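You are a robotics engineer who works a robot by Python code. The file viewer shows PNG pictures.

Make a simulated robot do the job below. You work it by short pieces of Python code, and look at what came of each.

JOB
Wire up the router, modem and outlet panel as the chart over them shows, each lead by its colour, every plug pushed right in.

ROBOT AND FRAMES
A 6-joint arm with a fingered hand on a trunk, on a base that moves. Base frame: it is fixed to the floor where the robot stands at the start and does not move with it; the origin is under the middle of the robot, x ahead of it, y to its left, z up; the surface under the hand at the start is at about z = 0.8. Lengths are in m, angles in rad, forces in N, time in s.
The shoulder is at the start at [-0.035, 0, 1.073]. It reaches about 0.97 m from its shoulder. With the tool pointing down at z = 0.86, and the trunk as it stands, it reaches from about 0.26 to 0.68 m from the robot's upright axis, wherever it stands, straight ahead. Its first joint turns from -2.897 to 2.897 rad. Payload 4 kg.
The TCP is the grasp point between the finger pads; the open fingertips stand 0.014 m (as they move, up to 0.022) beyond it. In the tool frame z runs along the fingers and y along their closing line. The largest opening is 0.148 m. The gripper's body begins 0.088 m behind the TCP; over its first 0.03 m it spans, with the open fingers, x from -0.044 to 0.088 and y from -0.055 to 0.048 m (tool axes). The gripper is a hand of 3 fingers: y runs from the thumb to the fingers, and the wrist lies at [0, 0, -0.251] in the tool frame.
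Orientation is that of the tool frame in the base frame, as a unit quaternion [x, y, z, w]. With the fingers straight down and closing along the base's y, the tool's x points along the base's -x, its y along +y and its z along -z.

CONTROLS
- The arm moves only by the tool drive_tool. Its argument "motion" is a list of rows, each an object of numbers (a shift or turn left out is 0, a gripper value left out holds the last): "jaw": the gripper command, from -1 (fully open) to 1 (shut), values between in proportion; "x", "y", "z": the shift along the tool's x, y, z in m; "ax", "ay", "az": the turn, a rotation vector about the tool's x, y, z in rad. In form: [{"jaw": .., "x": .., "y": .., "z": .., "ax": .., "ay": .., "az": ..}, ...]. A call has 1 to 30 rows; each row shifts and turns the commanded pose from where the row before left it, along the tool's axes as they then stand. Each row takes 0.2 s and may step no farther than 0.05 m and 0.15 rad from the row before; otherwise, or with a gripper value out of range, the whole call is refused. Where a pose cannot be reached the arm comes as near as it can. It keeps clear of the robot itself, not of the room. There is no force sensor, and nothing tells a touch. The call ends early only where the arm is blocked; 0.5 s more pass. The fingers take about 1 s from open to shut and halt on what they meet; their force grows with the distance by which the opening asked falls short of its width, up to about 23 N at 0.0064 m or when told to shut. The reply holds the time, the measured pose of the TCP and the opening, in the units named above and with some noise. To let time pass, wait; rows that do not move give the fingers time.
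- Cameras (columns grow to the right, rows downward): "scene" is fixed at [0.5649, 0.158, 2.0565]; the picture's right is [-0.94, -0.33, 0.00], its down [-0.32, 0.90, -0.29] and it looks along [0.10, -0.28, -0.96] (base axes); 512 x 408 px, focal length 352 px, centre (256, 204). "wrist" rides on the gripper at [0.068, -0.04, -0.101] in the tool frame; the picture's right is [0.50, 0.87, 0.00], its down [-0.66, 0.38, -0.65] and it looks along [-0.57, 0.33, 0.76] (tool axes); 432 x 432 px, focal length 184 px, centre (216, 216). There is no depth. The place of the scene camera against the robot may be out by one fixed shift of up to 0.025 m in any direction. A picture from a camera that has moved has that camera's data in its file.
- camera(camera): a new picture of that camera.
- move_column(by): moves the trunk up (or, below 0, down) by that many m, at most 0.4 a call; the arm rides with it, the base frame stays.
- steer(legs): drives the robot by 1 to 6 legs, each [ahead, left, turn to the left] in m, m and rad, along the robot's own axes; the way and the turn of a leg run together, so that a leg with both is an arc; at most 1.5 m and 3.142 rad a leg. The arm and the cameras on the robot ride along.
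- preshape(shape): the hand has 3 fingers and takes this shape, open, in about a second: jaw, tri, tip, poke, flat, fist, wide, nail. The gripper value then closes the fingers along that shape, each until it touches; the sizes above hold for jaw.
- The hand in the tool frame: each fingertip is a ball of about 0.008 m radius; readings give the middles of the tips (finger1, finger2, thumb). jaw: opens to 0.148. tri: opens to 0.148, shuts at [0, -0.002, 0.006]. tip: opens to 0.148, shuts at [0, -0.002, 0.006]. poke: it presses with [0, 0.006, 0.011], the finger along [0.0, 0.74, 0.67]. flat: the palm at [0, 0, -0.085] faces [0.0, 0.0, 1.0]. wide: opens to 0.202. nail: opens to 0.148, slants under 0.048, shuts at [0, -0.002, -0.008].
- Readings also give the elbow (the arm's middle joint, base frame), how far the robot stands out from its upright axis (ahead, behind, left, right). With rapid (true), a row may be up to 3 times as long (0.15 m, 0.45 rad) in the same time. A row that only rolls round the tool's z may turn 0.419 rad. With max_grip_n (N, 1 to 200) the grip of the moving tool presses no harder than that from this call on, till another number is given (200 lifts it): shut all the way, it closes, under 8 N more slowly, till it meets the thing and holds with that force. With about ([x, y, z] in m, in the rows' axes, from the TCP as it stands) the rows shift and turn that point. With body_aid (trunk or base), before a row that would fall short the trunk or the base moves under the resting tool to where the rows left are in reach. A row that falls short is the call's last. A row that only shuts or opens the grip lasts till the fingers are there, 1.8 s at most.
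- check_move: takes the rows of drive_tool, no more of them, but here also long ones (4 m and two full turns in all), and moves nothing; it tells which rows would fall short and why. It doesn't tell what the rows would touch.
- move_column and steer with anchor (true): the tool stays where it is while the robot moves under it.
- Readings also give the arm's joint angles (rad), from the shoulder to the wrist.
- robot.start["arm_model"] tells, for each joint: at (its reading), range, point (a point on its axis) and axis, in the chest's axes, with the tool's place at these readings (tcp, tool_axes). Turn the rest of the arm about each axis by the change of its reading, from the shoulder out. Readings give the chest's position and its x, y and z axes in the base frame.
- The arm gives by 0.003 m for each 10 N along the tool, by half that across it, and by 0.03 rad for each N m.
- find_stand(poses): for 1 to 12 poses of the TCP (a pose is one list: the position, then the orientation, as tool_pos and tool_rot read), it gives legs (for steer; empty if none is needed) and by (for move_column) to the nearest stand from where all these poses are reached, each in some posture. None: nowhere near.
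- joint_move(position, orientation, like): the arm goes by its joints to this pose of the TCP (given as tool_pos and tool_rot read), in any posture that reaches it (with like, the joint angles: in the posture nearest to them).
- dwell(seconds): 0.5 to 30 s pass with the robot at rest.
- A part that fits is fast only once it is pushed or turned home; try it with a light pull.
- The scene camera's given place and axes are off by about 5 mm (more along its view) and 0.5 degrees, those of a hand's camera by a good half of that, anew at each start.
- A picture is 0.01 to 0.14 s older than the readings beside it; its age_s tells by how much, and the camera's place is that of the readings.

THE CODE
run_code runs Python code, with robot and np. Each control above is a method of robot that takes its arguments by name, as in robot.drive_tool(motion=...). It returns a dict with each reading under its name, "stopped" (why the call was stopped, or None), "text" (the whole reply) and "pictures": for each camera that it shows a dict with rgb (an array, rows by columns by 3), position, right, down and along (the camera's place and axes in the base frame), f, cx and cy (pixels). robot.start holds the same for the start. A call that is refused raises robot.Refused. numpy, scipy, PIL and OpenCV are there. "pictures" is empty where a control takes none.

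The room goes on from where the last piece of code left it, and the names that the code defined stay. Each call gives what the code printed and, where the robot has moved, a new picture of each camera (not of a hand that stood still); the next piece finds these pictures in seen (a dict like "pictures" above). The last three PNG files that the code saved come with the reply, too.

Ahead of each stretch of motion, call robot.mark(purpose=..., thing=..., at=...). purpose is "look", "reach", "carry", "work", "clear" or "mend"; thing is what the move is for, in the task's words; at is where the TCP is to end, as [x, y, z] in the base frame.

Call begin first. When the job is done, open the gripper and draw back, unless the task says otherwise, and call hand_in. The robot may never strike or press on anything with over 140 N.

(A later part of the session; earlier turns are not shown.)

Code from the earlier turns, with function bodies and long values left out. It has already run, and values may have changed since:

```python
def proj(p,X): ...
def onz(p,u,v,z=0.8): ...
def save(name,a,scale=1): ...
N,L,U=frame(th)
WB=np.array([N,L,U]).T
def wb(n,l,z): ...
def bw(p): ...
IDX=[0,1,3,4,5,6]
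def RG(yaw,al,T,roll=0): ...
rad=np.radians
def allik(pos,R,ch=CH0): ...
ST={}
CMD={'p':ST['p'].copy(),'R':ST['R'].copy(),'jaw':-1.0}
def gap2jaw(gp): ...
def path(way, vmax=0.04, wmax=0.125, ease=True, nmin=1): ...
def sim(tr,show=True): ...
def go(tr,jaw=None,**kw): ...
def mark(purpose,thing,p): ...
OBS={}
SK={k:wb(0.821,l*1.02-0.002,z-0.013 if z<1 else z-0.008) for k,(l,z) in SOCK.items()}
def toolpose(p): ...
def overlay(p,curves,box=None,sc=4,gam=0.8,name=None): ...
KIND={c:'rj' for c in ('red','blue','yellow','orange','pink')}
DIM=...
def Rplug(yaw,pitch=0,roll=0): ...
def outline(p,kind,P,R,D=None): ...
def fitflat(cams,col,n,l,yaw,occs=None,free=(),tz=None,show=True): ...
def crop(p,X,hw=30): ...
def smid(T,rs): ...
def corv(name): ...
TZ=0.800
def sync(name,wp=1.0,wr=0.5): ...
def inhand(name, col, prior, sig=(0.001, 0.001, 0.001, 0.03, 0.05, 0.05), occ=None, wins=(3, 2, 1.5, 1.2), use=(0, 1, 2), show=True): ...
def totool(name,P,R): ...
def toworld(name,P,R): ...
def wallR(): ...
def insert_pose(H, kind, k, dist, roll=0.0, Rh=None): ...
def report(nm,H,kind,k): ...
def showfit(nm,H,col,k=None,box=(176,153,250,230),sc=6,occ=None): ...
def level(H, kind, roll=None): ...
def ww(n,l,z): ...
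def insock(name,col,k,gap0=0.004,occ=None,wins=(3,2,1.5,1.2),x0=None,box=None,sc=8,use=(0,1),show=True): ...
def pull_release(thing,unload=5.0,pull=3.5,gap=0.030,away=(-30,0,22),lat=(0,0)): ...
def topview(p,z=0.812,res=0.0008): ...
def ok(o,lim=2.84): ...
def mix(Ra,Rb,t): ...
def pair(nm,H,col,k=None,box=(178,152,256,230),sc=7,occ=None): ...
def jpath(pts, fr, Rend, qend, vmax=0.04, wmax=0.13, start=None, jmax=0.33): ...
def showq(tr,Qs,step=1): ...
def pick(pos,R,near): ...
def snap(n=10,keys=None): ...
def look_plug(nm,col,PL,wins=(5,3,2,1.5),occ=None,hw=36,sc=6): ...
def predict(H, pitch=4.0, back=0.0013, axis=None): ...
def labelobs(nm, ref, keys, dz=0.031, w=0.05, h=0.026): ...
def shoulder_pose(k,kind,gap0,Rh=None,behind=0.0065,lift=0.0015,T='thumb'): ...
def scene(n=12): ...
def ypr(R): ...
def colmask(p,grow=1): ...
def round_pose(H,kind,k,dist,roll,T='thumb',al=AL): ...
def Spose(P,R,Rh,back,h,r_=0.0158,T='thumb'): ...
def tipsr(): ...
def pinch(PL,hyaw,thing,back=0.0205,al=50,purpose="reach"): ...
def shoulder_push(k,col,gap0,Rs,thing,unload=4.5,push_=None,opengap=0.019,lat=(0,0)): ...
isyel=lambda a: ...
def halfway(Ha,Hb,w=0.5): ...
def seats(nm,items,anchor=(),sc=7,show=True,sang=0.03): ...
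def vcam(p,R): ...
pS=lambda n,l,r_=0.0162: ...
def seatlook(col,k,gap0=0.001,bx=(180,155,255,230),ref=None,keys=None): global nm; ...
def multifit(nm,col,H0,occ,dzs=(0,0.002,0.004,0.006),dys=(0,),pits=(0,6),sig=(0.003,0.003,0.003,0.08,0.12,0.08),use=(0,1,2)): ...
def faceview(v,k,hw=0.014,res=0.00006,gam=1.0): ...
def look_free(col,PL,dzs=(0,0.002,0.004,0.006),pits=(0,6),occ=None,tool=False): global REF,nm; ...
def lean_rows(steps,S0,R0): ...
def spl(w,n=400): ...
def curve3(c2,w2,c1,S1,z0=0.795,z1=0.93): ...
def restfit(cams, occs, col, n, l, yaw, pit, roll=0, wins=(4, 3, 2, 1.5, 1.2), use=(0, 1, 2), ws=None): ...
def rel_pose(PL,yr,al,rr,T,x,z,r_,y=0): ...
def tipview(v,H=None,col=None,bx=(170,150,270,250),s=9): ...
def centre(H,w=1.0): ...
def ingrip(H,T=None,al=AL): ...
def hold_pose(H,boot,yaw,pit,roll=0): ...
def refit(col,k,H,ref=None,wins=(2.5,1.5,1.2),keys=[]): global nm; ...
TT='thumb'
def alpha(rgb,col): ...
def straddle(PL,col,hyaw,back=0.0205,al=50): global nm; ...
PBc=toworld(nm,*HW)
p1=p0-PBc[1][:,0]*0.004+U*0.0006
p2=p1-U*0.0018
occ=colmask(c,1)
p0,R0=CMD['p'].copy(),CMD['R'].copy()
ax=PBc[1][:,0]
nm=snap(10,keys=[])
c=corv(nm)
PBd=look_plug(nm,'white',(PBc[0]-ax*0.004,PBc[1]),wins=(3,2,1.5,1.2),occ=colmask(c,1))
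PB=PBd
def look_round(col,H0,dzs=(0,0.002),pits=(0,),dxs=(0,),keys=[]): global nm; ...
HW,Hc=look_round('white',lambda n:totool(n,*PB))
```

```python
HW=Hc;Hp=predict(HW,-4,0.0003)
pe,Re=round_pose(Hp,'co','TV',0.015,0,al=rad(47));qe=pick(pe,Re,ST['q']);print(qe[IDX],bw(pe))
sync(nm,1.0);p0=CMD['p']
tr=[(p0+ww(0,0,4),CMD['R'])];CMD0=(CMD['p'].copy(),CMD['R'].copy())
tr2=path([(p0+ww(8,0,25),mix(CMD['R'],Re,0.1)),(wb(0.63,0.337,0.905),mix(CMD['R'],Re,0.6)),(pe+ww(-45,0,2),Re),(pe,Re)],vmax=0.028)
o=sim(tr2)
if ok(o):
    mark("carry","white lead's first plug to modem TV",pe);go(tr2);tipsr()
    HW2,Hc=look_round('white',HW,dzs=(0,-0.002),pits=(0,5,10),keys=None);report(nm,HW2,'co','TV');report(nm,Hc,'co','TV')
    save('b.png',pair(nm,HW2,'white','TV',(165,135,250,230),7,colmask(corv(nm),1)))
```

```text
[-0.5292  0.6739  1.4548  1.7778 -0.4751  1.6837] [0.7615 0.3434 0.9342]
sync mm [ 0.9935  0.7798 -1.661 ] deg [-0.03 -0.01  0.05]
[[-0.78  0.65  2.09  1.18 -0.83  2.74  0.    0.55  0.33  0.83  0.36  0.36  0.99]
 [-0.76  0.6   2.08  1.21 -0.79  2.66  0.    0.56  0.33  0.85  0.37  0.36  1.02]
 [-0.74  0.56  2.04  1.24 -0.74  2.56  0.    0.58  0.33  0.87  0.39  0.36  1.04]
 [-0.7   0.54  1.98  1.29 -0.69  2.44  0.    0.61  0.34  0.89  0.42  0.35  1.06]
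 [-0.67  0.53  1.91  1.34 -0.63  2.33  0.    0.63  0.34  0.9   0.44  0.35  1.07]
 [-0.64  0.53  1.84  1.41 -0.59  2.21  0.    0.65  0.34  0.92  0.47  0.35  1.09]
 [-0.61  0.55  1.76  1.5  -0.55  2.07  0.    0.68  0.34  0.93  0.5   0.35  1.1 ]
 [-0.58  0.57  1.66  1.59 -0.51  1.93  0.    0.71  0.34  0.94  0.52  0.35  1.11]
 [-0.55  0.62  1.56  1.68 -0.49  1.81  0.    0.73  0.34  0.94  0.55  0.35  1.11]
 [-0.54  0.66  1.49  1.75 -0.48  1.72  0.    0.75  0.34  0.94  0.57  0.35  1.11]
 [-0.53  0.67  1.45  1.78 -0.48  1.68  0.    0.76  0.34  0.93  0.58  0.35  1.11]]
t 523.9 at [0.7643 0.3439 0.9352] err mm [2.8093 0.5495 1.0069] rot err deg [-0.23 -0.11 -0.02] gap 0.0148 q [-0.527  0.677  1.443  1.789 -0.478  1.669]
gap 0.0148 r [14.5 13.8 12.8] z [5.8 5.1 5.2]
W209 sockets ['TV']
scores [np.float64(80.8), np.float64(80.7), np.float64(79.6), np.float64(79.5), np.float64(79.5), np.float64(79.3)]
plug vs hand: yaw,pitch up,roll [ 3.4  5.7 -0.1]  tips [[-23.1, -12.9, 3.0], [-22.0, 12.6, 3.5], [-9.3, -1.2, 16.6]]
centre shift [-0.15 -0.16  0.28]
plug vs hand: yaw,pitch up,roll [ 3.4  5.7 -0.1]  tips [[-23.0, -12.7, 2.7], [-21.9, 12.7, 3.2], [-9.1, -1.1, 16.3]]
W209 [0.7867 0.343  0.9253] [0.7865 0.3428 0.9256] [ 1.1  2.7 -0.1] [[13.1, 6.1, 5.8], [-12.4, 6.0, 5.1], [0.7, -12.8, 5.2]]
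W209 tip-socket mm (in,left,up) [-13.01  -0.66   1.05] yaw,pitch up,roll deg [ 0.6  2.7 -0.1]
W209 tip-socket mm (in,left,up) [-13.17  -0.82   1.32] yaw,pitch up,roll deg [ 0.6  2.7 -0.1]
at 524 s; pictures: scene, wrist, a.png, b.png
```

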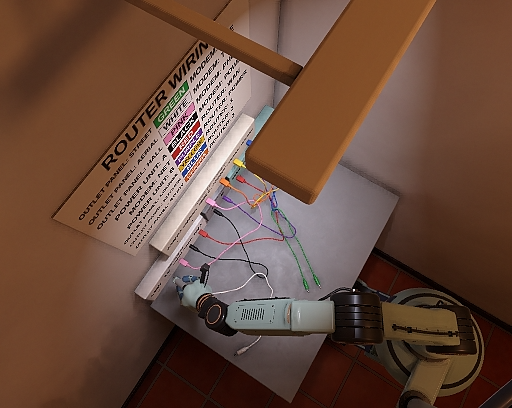

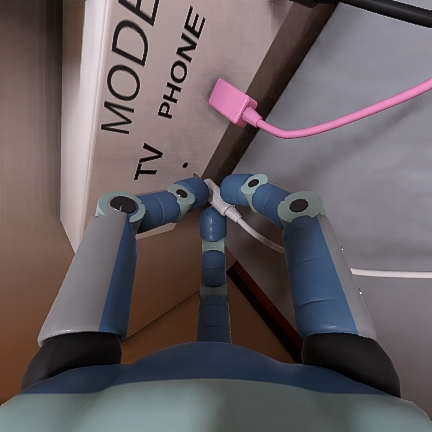

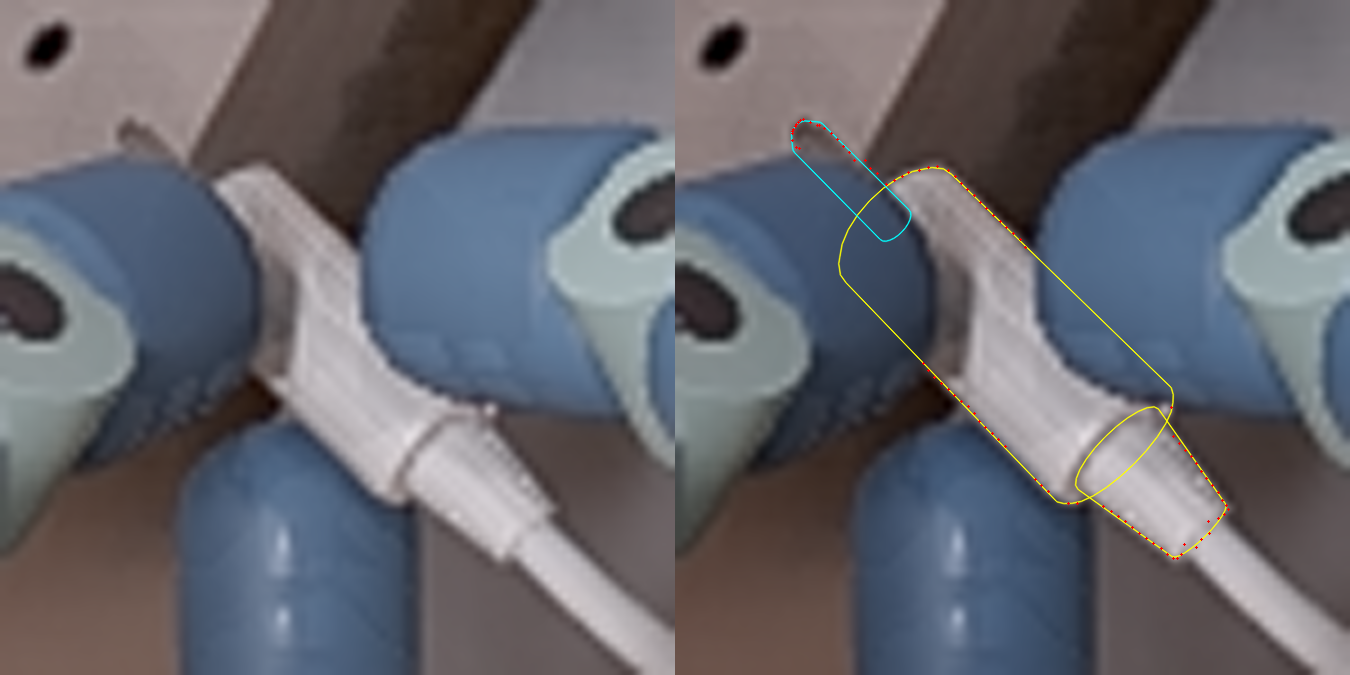

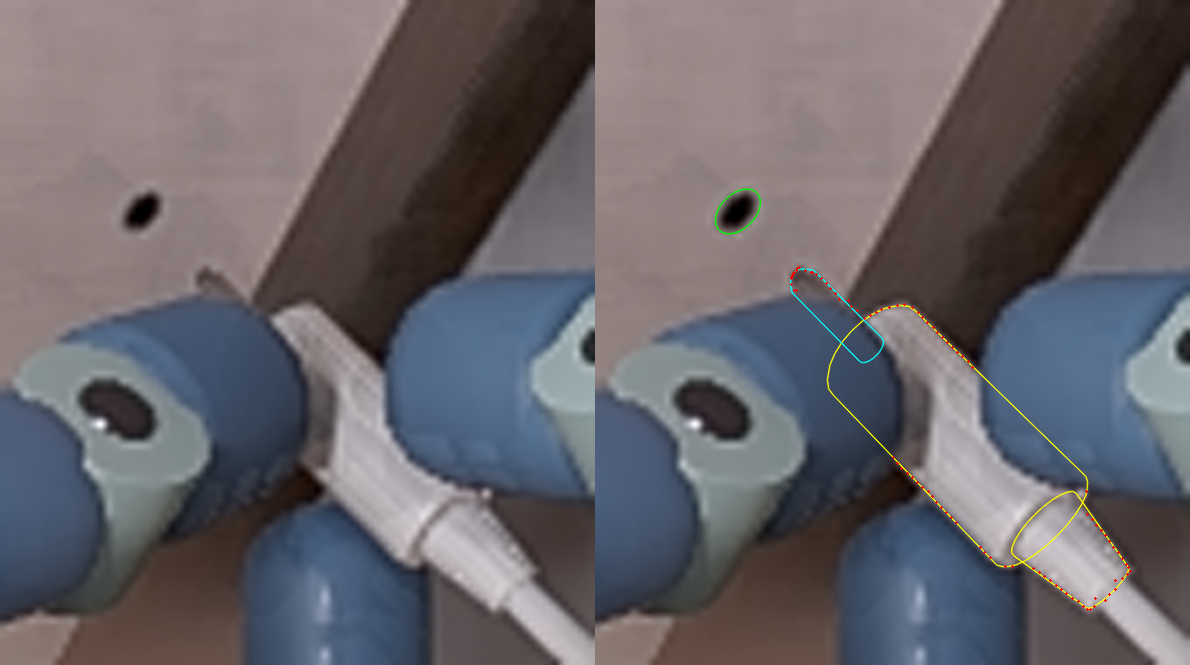

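```python
def sock_px(nm,k,r=5):
    c=corv(nm);uv=proj(c,SK[k]);x0,y0=int(uv[0])-r,int(uv[1])-r;g=c['rgb'][y0:y0+2*r+1,x0:x0+2*r+1].mean(2)
    w=np.clip(np.median(g)*0.75-g,0,None);yy,xx=np.mgrid[:2*r+1,:2*r+1];return np.array([(w*xx).sum()/w.sum()+x0+.5,(w*yy).sum()/w.sum()+y0+.5])
def refit_round(col,k,H,ref,wins=(2,1.5,1.2)):
    global nm
    nm=snap(8,keys=[])
    for kk in [kk for kk in OBS if kk[0]==nm and kk[1]==k]: del OBS[kk]
    labelobs(nm,ref,[k]);c=corv(nm);occ=colmask(c,1)
    Hn=inhand(nm,col,H,sig=(0.001,0.001,0.001,0.01,0.06,0.05),occ=occ,wins=wins);HU=centre(Hn,0.7);e=report(nm,HU,KIND[col],k);return Hn,HU,e
def enter_round(col,k,H,ref,depth=3.0,lev=0.8):
    sync(nm,1.0);R1=mix(CMD['R'],level(H,'co'),lev);p1,_=insert_pose(H,'co',k,0.0055,Rh=R1)
    tr=[(0.45*CMD['p']+0.55*p1,mix(CMD['R'],R1,0.6)),(p1,R1)]
    if not ok(sim(tr,False)): return
    go(tr);Hn,HU,e=refit_round(col,k,H,ref);save('b.png',pair(nm,Hn,col,k,(175,150,245,225),8,colmask(corv(nm),1)))
    if np.abs(e[1:]).max()>0.004: return Hn,HU
    sync(nm,1.0,0);R1=CMD['R'];p1,_=insert_pose(HU,'co',k,0.0,Rh=R1)
    mark("work",f"{col} lead's plug into socket {k}",p1+ww(13,0,0))
    go([(p1+ww(-3,0,0),R1),(p1+ww(-1,0,0),R1),(p1+ww(depth,0,0),R1)]);tipsr()
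    Hn,HU,e=refit_round(col,k,HU,ref);save('a.png',pair(nm,Hn,col,k,(180,160,235,215),11,colmask(corv(nm),1)));ingrip(HU);return Hn,HU
VTV=nm
Hn,HU=enter_round('white','TV',halfway(HW2,Hc),VTV)
```

```text
sync mm [ 1.9273 -1.1536  0.6979] deg [-0.2  -0.11 -0.05]
t 524.7 at [0.7701 0.3438 0.9351] err mm [-1.284   0.498   0.0302] rot err deg [ 0.11  0.1  -0.09] gap 0.0148 q [-0.52   0.7    1.375  1.96  -0.49   1.497]
W210 sockets ['TV']
in hand: shift mm [ 0.    0.06 -0.11] roll,pitchdown,yaw deg [-0.  -0.3  0.2] n 89 rms px 0.18
centre shift [-0.09 -0.09  0.16]
W210 tip-socket mm (in,left,up) [-6.12  0.23 -0.63] yaw,pitch up,roll deg [0.4 0.6 0.2]
sync mm [-0.503   0.1017 -0.7153] deg [ 0.14  0.14 -0.03]
t 525.6 at [0.7792 0.3444 0.9346] err mm [-0.7877  1.1562 -0.2654] rot err deg [ 0.11  0.1  -0.09] gap 0.0148 q [-0.513  0.717  1.337  1.995 -0.492  1.456]
gap 0.0148 r [14.5 13.8 12.8] z [5.8 5.1 5.2]
W211 sockets ['LINE']
in hand: shift mm [-0.12  0.13 -0.29] roll,pitchdown,yaw deg [-0.  -0.3  0.9] n 82 rms px 0.21
centre shift [-0.09 -0.09  0.16]
W211 tip-socket mm (in,left,up) [ 1.57  0.51 -0.5 ] yaw,pitch up,roll deg [1.3 0.9 0.2]
plug vs hand: yaw,pitch up,roll [ 4.5  6.2 -0.2]  tips [[-23.0, -12.8, 3.0], [-21.4, 12.7, 3.4], [-8.8, -1.4, 16.4]]
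at 526 s; pictures: scene, wrist, b.png, a.png
```

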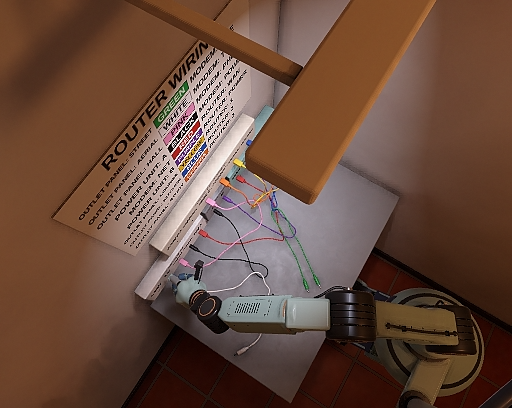

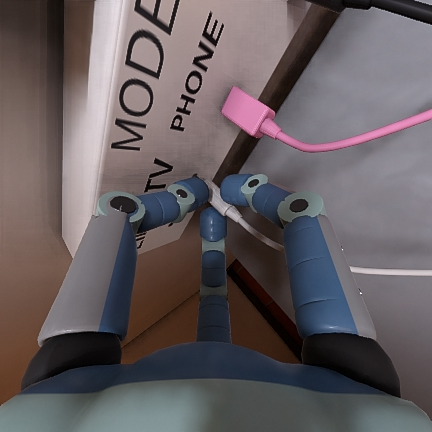

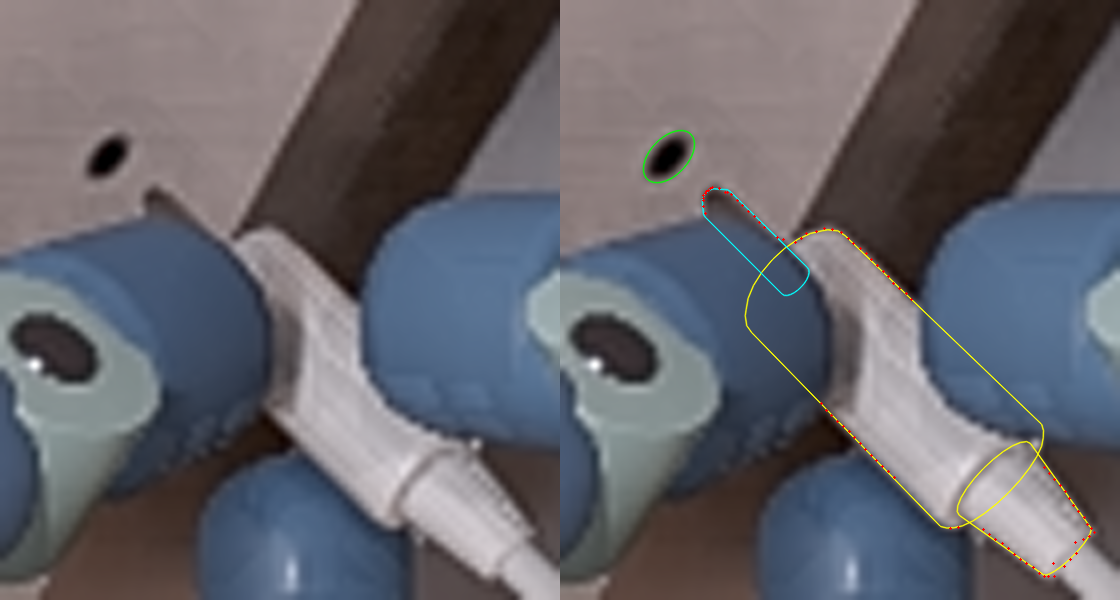

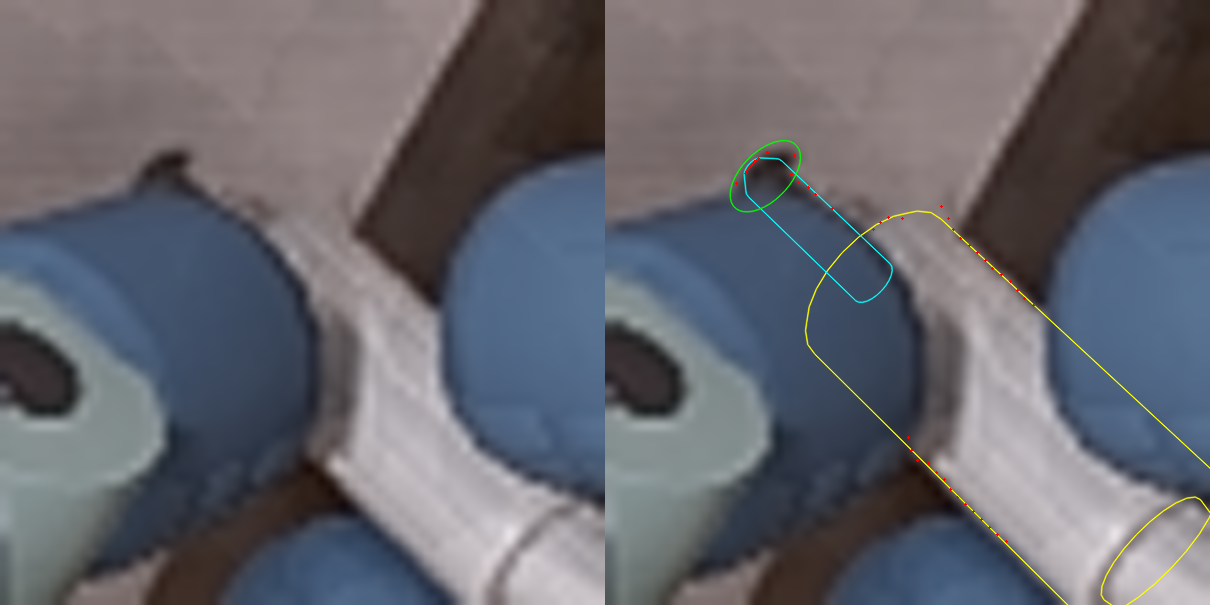

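```python
import inspect,time
print(CMD, TT, ST['gap'], ST['tips'])
c=corv(nm)
save('a.png',overlay(c,[],(140,110,300,270),5,gam=0.7))
save('b.png',c['rgb'] if 'rgb' in c else c['raw']['rgb'])
```

```text
{'p': array([0.8369, 0.1605, 0.9349]), 'R': array([[-0.2704, -0.6831,  0.6784],
       [-0.9627,  0.1892, -0.1932],
       [ 0.0036, -0.7053, -0.7089]]), 'jaw': 0.8648648648648649} thumb 0.0148 [[ 0.0131  0.0061  0.0058]
 [-0.0124  0.006   0.0051]
 [ 0.0007 -0.0128  0.0052]]
at 526 s; pictures: a.png, b.png
```

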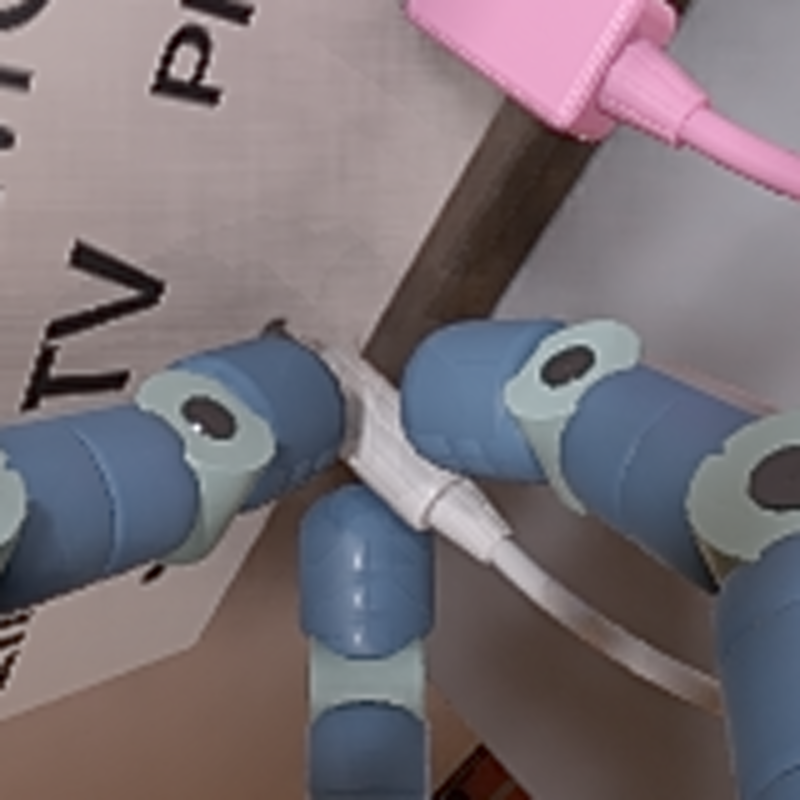

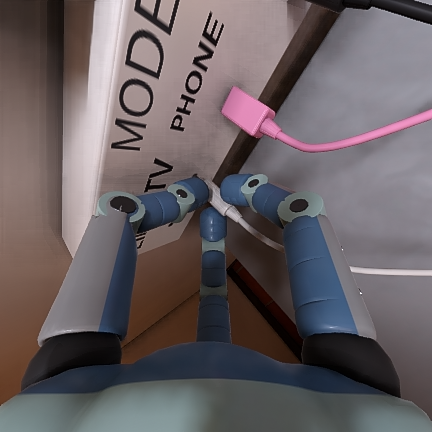

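```python
mark("work","white lead's plug into socket TV",CMD['p']+ww(7,0,0))
p0,R0=CMD['p'].copy(),CMD['R'].copy()
go([(p0+ww(2.5,0,0),R0),(p0+ww(4.5,0,0),R0),(p0+ww(6.5,0,0),R0)],jaw=[None,gap2jaw(0.0078),None],max_grip_n=8);tipsr()
nm=snap(8,keys=[]);print(labelobs(nm,VTV,['TV']));c=corv(nm)
x,P_,R_,im=insock(nm,'white','TV',gap0=0.007,wins=(2,1.5,1.2),sc=10)
save('a.png',np.hstack([overlay(c,[],(175,155,250,230),9,gam=0.7),overlay(c,outline(c,'co',P_,R_),(175,155,250,230),9,gam=0.7)]))
pt,Rt=toolpose(c['raw']);print([((pt+Rt@np.array(t)-SK['TV'])@wallR()*1000).round(1) for t in ST['tips']])
```

```text
t 526.7 at [0.7853 0.3447 0.9353] err mm [-1.1934  1.3706  0.4346] rot err deg [ 0.11  0.1  -0.09] gap 0.0131 q [-0.508  0.73   1.311  2.019 -0.496  1.424]
gap 0.0131 r [13.  12.   6.2] z [5.3 5.4 1.6]
W212 sockets []
1
W212 TV gap mm 5.84 +- 0.41 yaw,pitch up [-1.5  3. ] [1.8 2.9] off [0.12 0.  ] n 52 rms 0.24
[array([-28.8, -12.2,   2.4]), array([-28.1,  10.7,   1.6]), array([-23. ,   0.2,  12.6])]
at 527 s; pictures: scene, wrist, a.png
```

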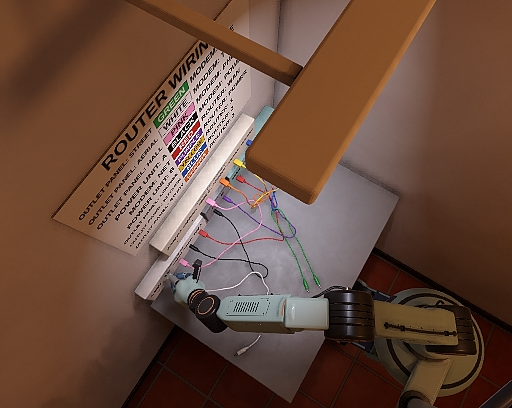

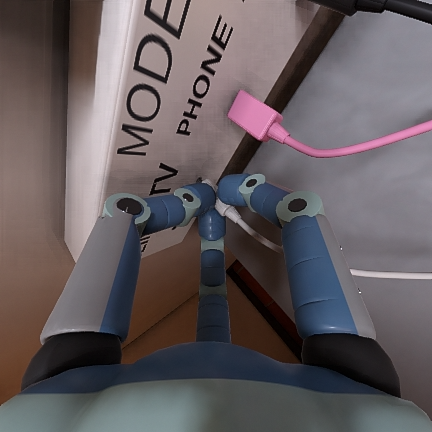

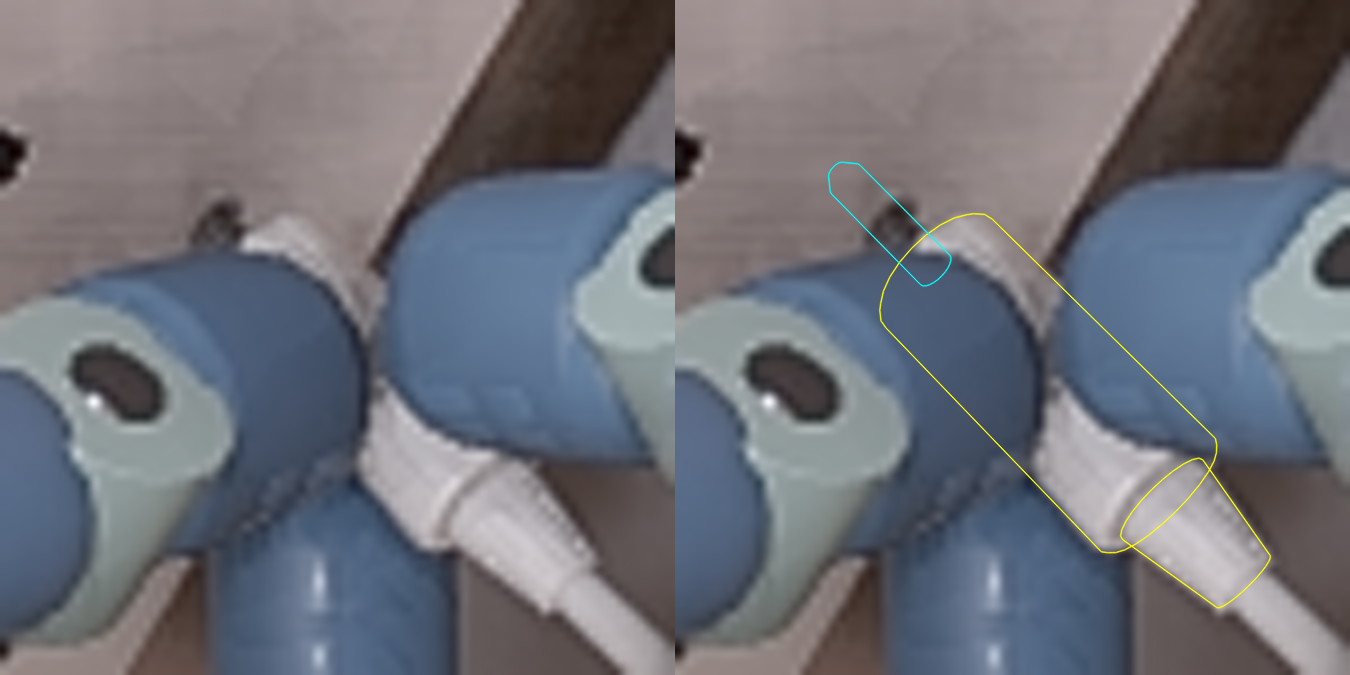

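```python
print((wallR().T@CMD['R']).round(3))
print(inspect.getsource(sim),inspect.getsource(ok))
for roll in (0,):
  for a in (58,62,65):
    Rs=wallR()@WB.T@RG(0,rad(a),'thumb',rad(roll))
    ps=shoulder_pose('TV','co',0.0058,Rh=Rs,behind=0.0075,lift=-0.0042)
    s=sim(path([(ps,Rs)]),False);print(a,ok(s),bw(ps),'wrist',bw(ps-Rs[:,2]*0.251))
print(DIM['co'])
```

```text
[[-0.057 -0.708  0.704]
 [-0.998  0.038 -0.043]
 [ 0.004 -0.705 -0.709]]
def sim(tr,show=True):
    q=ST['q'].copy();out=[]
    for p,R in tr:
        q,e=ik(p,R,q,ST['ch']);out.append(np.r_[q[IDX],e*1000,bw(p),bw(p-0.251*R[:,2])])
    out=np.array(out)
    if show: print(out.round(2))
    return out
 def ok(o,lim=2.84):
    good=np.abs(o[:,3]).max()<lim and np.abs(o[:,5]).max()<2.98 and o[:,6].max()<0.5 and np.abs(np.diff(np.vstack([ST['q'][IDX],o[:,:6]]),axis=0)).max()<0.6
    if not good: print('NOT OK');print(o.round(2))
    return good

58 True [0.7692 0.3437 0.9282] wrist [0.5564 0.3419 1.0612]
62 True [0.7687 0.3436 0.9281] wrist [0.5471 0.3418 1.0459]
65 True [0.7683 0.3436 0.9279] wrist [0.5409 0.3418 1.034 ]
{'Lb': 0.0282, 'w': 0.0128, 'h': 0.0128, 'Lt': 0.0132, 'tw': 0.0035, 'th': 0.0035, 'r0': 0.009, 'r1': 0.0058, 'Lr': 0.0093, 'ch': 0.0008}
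at 527 s; pictures: none, as the robot has not moved
```

```python
Rs=wallR()@WB.T@RG(0,rad(65),'thumb',0)
shoulder_push('TV','white',0.0058,Rs,"white lead's plug into socket TV",unload=2.0,push_=12)
seatlook('white','TV',0.001,bx=(170,145,255,230),ref=VTV)
pt,Rt=toolpose(corv(nm)['raw']);print('S',((pt+Rt@smid('thumb',0.0105)-SK['TV'])@wallR()*1000).round(1))
```

```text
t 530.3 at [0.7752 0.3454 0.9315] err mm [-5.1814  1.6274  2.7787] rot err deg [ 0.09 -0.2   0.25] gap 0.0073 q [-0.531  0.733  1.587  0.906 -0.658  2.503]
gap 0.0073 r [10.   8.8  5.4] z [4.9 5.3 3.5]
W213 sockets []
gap 0.0073 r [10.   8.8  5.4] z [4.9 5.3 3.5]
1
[array([-35.6,  -8.8,  -0.5]), array([-34.9,   7.8,   0.3]), array([-32.5,  -0.2,   9.5])]
sync mm [-5.4541 -0.1344  2.2754] deg [ 0.12 -0.13  0.26]
W213 TV gap mm -0.67 +- 0.43 yaw,pitch up [-1.1  2.1] [0.9 1.2] off [-0.03  0.12] n 54 rms 0.24
S [-34.9  -0.1  -1.1]
at 530 s; pictures: scene, wrist, a.png
```

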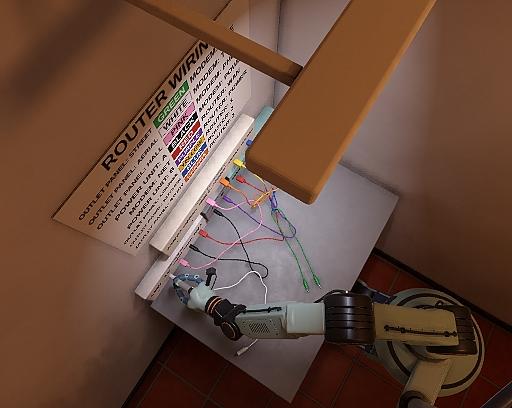

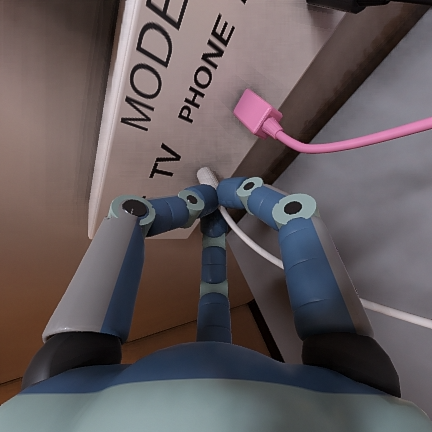

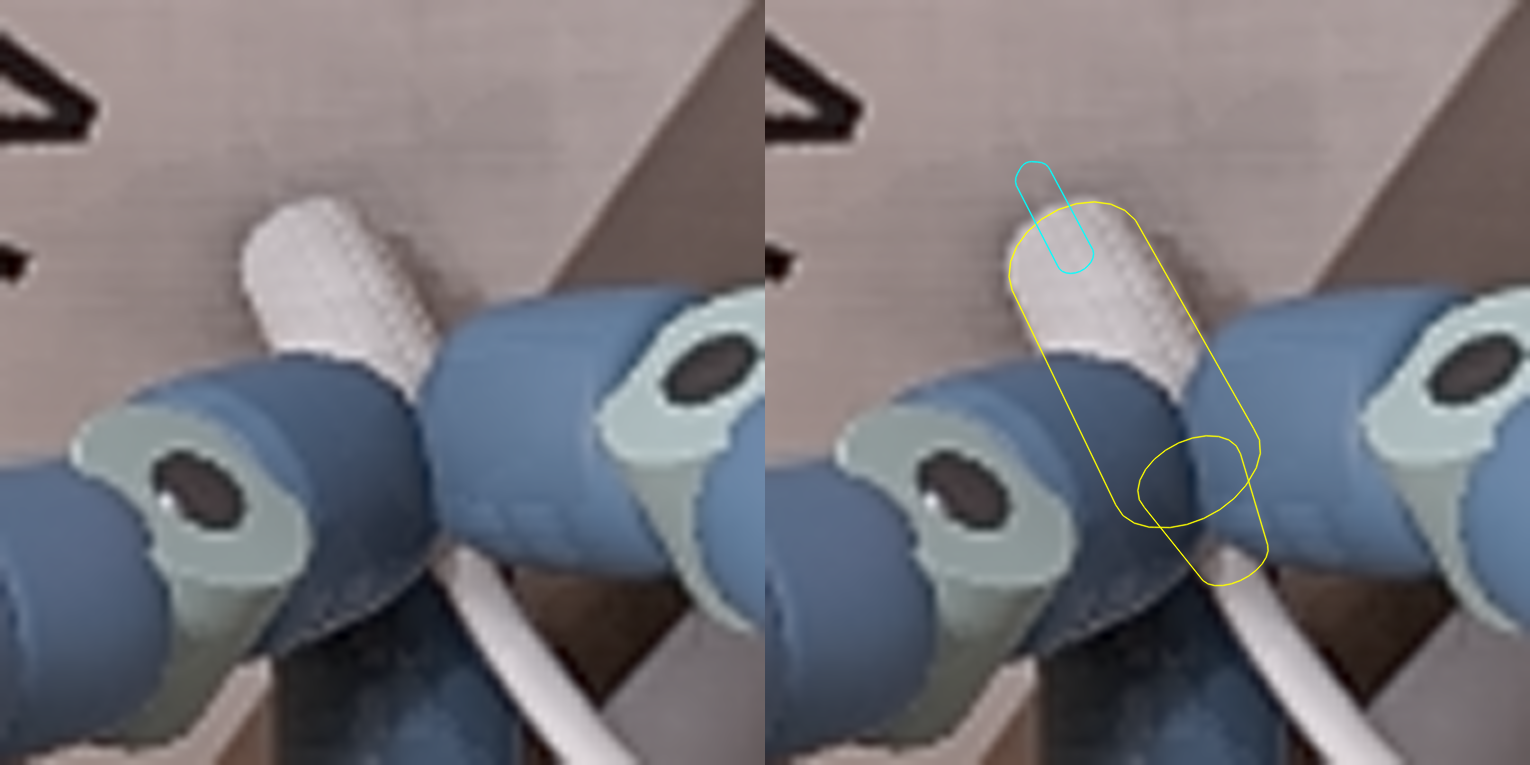

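```python
p0,R0=CMD['p'].copy(),CMD['R'].copy()
go([(p0+ww(3.2,0,0),R0)]);
seatlook('white','TV',0.0,bx=(170,145,255,230),ref=VTV)
pt,Rt=toolpose(corv(nm)['raw']);print('S',((pt+Rt@smid('thumb',0.0105)-SK['TV'])@wallR()*1000).round(1))
sc=scene(8);tv=topview(sc);print(type(tv))
```

```text
t 530.8 at [0.7764 0.345  0.932 ] err mm [-7.1752  1.262   3.2787] rot err deg [ 0.09 -0.2   0.25] gap 0.0078 q [-0.531  0.737  1.58   0.908 -0.654  2.498]
W214 sockets []
gap 0.0078 r [10.   8.8  5.3] z [4.9 5.3 1.8]
1
[array([-32.8,  -7.4,  -1.2]), array([-32.1,   9.2,  -0.4]), array([-31.3,   1.2,   9.4])]
sync mm [-5.861   1.2012  1.5766] deg [ 0.13 -0.2   0.26]
W214 TV gap mm -1.23 +- 0.43 yaw,pitch up [-0.6  2. ] [1.  1.2] off [0.3  0.27] n 57 rms 0.27
S [-32.1   1.3  -1.8]
<class 'numpy.ndarray'>
at 531 s; pictures: scene, wrist, a.png
```

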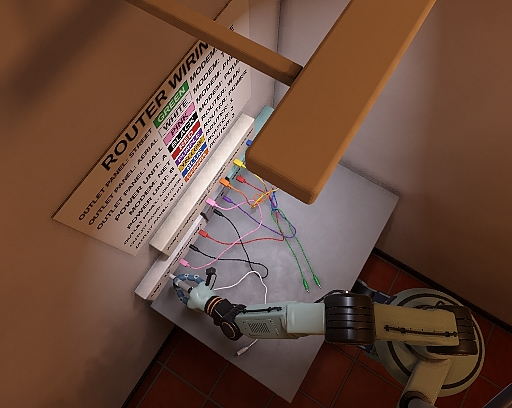

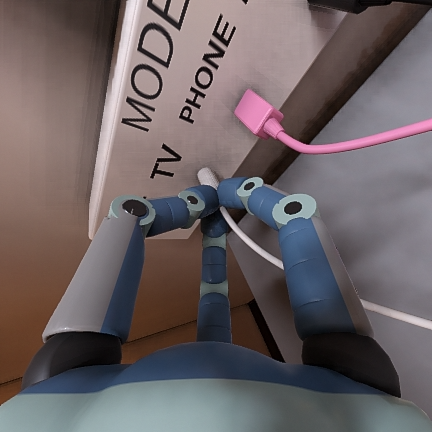

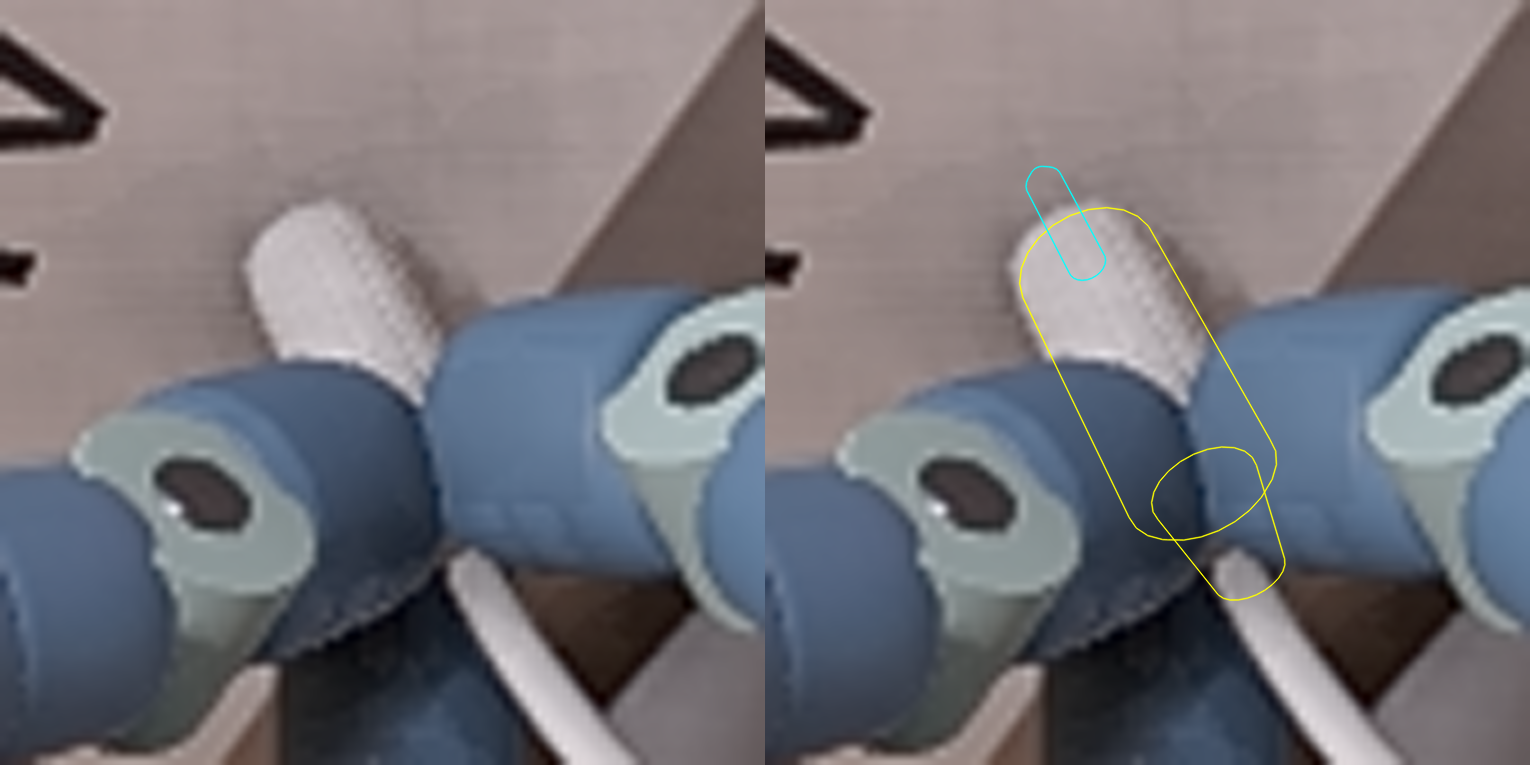

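```python
save('b.png',tv)
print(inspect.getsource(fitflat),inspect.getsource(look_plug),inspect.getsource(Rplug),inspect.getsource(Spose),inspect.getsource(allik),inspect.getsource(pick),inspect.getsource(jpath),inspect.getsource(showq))
save('a.png',overlay(sc,[],(210,310,290,380),10))
```

```text
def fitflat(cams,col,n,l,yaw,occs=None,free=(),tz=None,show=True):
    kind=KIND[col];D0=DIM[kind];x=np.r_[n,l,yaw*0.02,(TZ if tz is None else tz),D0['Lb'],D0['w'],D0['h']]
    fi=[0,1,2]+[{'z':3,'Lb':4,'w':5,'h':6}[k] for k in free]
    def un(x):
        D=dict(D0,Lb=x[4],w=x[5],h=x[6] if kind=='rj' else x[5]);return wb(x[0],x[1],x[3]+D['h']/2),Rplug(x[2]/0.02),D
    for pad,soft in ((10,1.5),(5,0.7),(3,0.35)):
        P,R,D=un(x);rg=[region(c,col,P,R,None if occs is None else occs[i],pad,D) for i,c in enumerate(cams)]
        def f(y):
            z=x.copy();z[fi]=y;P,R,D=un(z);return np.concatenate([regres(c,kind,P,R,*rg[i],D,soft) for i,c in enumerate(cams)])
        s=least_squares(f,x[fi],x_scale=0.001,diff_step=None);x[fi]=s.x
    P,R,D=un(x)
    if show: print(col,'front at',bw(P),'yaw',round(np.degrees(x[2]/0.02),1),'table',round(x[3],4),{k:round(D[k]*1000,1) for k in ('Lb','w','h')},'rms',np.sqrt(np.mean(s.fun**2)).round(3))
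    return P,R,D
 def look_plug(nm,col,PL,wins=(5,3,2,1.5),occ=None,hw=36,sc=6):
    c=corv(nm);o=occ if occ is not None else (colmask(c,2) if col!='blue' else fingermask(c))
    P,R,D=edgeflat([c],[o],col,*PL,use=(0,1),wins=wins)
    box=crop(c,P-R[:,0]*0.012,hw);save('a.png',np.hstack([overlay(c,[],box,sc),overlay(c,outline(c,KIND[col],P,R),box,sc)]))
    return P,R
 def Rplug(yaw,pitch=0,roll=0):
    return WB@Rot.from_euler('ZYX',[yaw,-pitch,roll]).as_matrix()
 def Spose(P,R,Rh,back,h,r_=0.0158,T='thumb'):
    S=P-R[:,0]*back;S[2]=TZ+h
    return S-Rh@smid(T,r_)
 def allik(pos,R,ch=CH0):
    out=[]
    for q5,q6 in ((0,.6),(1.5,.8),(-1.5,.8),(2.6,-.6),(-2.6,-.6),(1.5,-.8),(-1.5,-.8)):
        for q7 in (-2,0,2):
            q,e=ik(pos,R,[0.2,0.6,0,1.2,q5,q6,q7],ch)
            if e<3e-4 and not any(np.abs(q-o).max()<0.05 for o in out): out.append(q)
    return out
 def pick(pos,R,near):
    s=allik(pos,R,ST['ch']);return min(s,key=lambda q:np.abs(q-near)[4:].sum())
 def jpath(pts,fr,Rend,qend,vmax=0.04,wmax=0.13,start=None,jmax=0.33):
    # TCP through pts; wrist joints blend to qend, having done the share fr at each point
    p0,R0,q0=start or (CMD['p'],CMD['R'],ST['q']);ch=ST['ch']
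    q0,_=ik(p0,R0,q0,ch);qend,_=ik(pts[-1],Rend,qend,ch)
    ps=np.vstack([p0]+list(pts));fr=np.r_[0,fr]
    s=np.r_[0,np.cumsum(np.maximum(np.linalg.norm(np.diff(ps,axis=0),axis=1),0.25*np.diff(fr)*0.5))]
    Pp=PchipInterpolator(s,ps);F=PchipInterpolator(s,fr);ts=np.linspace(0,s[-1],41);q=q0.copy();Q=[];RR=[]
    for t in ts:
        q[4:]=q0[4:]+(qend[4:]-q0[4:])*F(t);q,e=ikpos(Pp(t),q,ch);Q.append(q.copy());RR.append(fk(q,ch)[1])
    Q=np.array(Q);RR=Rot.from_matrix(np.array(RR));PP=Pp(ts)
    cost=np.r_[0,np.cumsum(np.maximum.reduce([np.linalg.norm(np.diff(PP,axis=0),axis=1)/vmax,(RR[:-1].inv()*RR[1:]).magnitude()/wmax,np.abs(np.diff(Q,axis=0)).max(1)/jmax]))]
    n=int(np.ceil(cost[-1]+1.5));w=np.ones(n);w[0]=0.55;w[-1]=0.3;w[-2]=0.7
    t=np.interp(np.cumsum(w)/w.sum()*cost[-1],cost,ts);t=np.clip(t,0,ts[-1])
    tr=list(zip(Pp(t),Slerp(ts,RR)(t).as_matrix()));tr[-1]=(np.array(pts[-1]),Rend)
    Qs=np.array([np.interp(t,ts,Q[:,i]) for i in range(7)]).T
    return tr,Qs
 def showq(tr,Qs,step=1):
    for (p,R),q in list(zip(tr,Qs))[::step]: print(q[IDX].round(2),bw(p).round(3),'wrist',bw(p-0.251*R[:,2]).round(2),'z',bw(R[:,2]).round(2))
at 531 s; pictures: b.png, a.png
```

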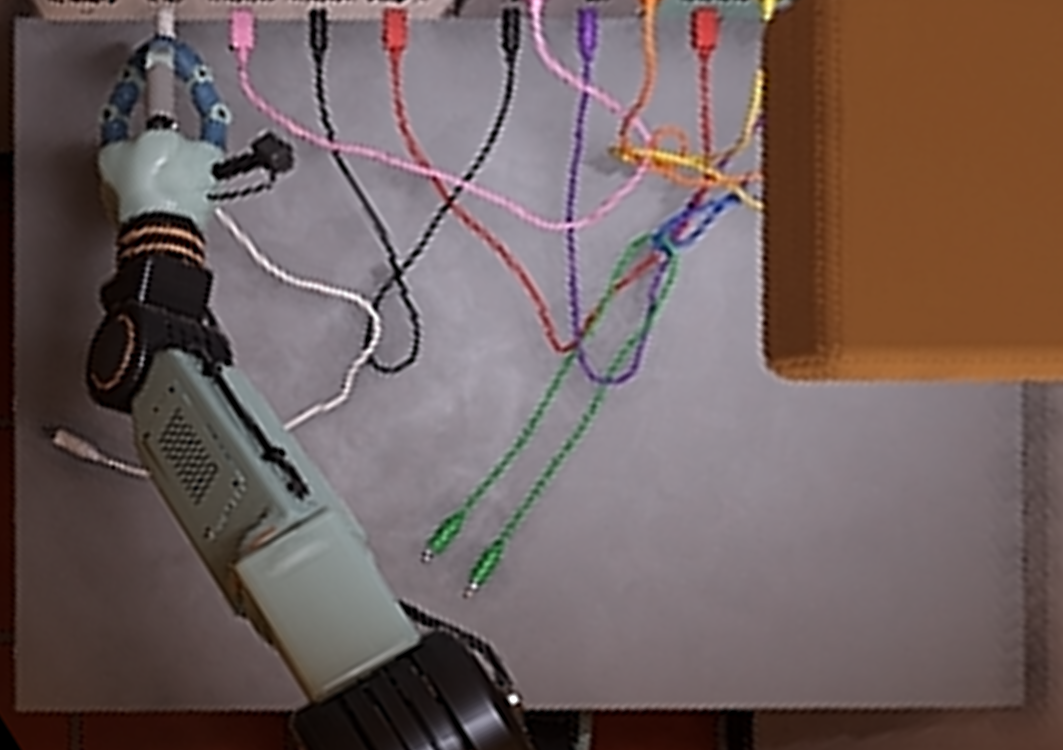

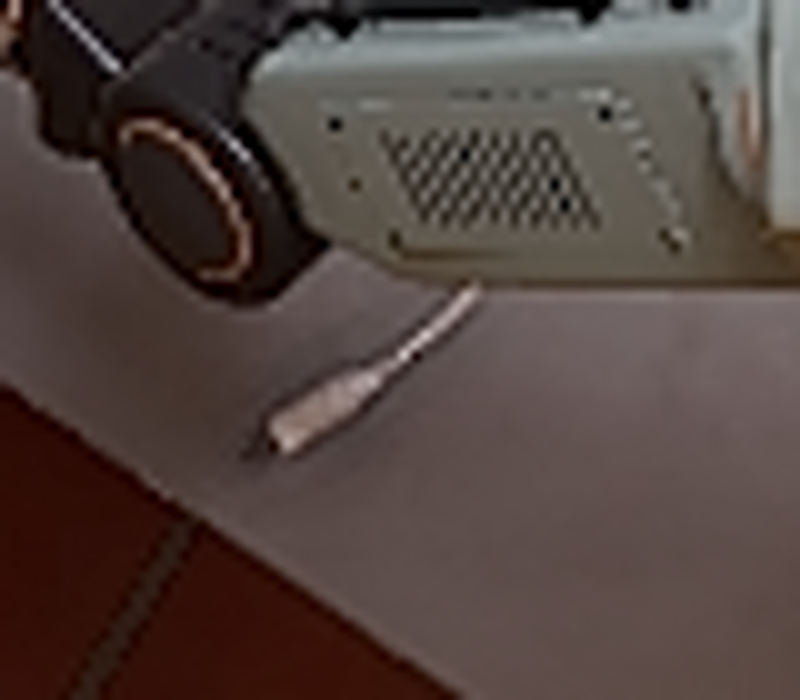

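```python
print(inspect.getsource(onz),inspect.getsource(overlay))
f=bw(onz(sc,237.7-0.5,353.8-0.5,0.8064));b=bw(onz(sc,247.8-0.5,347.6-0.5,0.8064));print(f,b,np.linalg.norm(f-b),np.degrees(np.arctan2(f[1]-b[1],f[0]-b[0])))
yaw=np.arctan2(f[1]-b[1],f[0]-b[0])
PL=(wb(f[0],f[1],TZ+0.0064),Rplug(yaw))
save('a.png',overlay(sc,outline(sc,'co',*PL),(220,330,270,370),16))
for al in (50,):
  for hy in (np.degrees(yaw),):
    Rh=RG(rad(hy),rad(al),'thumb');p=Spose(*PL,Rh,0.024,0.0077)
    print('grasp',bw(p),[q[IDX].round(2) for q in allik(p,Rh,ST['ch'])])
Hn0=totool(nm,*PL) if False else None
Ra=wallR()@WB.T@RG(0,rad(47),'thumb');pa=SK['AERIAL']-wallR()[:,0]*0.05
print('aerial',[q[IDX].round(2) for q in allik(pa,Ra,ST['ch'])]);print(ST['q'][IDX])
```

```text
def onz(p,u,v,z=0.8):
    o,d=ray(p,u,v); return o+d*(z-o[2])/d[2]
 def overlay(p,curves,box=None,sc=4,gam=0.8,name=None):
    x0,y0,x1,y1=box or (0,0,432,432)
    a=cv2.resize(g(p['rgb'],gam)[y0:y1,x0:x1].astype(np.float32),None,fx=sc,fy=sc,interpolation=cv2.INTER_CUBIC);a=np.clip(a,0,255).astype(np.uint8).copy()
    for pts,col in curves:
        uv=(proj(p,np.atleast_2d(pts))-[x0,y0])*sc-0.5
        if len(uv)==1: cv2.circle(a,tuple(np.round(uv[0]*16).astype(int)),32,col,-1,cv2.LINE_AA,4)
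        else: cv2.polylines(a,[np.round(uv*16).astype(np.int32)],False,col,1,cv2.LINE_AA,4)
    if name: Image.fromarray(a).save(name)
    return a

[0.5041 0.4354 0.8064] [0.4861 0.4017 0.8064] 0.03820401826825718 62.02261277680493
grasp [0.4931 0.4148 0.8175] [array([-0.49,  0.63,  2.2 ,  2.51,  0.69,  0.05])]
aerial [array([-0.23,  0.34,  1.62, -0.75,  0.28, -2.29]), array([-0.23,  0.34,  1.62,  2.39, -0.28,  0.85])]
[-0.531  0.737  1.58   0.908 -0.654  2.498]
at 531 s; pictures: a.png
```

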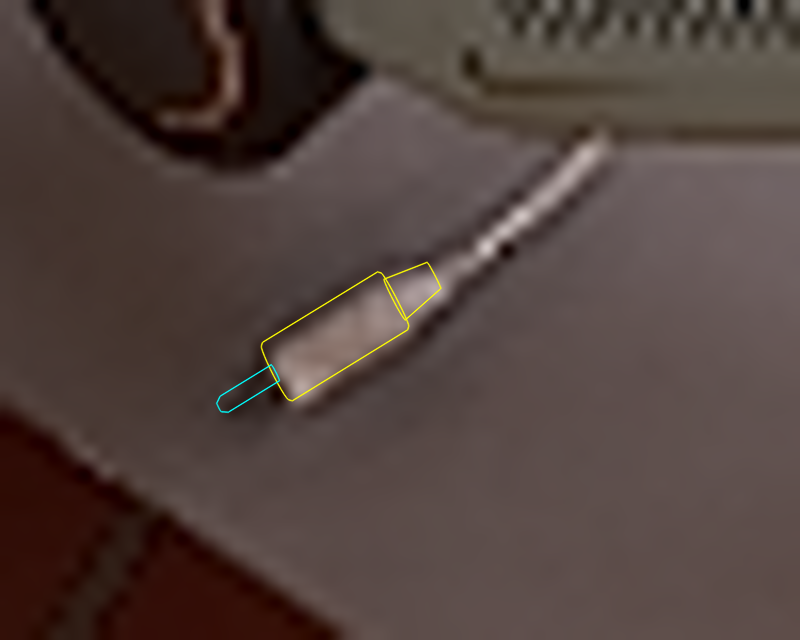

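```python
pull_release("white lead's plug in socket TV",unload=6.5,pull=3.5,gap=0.028,away=(-28,0,36),lat=(0,1.0))
nm=snap(10);print(labelobs(nm,VTV,['TV']));c=corv(nm)
x,P_,R_,im=insock(nm,'white','TV',gap0=0.0,wins=(2,1.5,1.2),sc=10)
bx=crop(c,SK['TV']-N*0.014,34)
save('a.png',np.hstack([overlay(c,[],bx,9,gam=0.7),overlay(c,outline(c,'co',SK['TV'],wallR()),bx,9,gam=0.7)]))
```

```text
t 531.4 at [0.7752 0.3455 0.9303] err mm [1.6935 1.8025 0.5787] rot err deg [ 0.06 -0.18  0.13] gap 0.0067 q [-0.534  0.73   1.597  0.901 -0.667  2.51 ]
t 533.1 at [0.7441 0.3449 0.9676] err mm [-1.4665  1.4597  1.8787] rot err deg [ 0.01 -0.14  0.2 ] gap 0.0287 q [-0.565  0.613  1.707  0.948 -0.677  2.478]
W215 sockets ['LINE']
1
W215 TV gap mm -0.86 +- 0.53 yaw,pitch up [-0.6  1.2] [1.9 3.1] off [0.2  0.01] n 57 rms 0.28
at 533 s; pictures: scene, wrist, a.png
```

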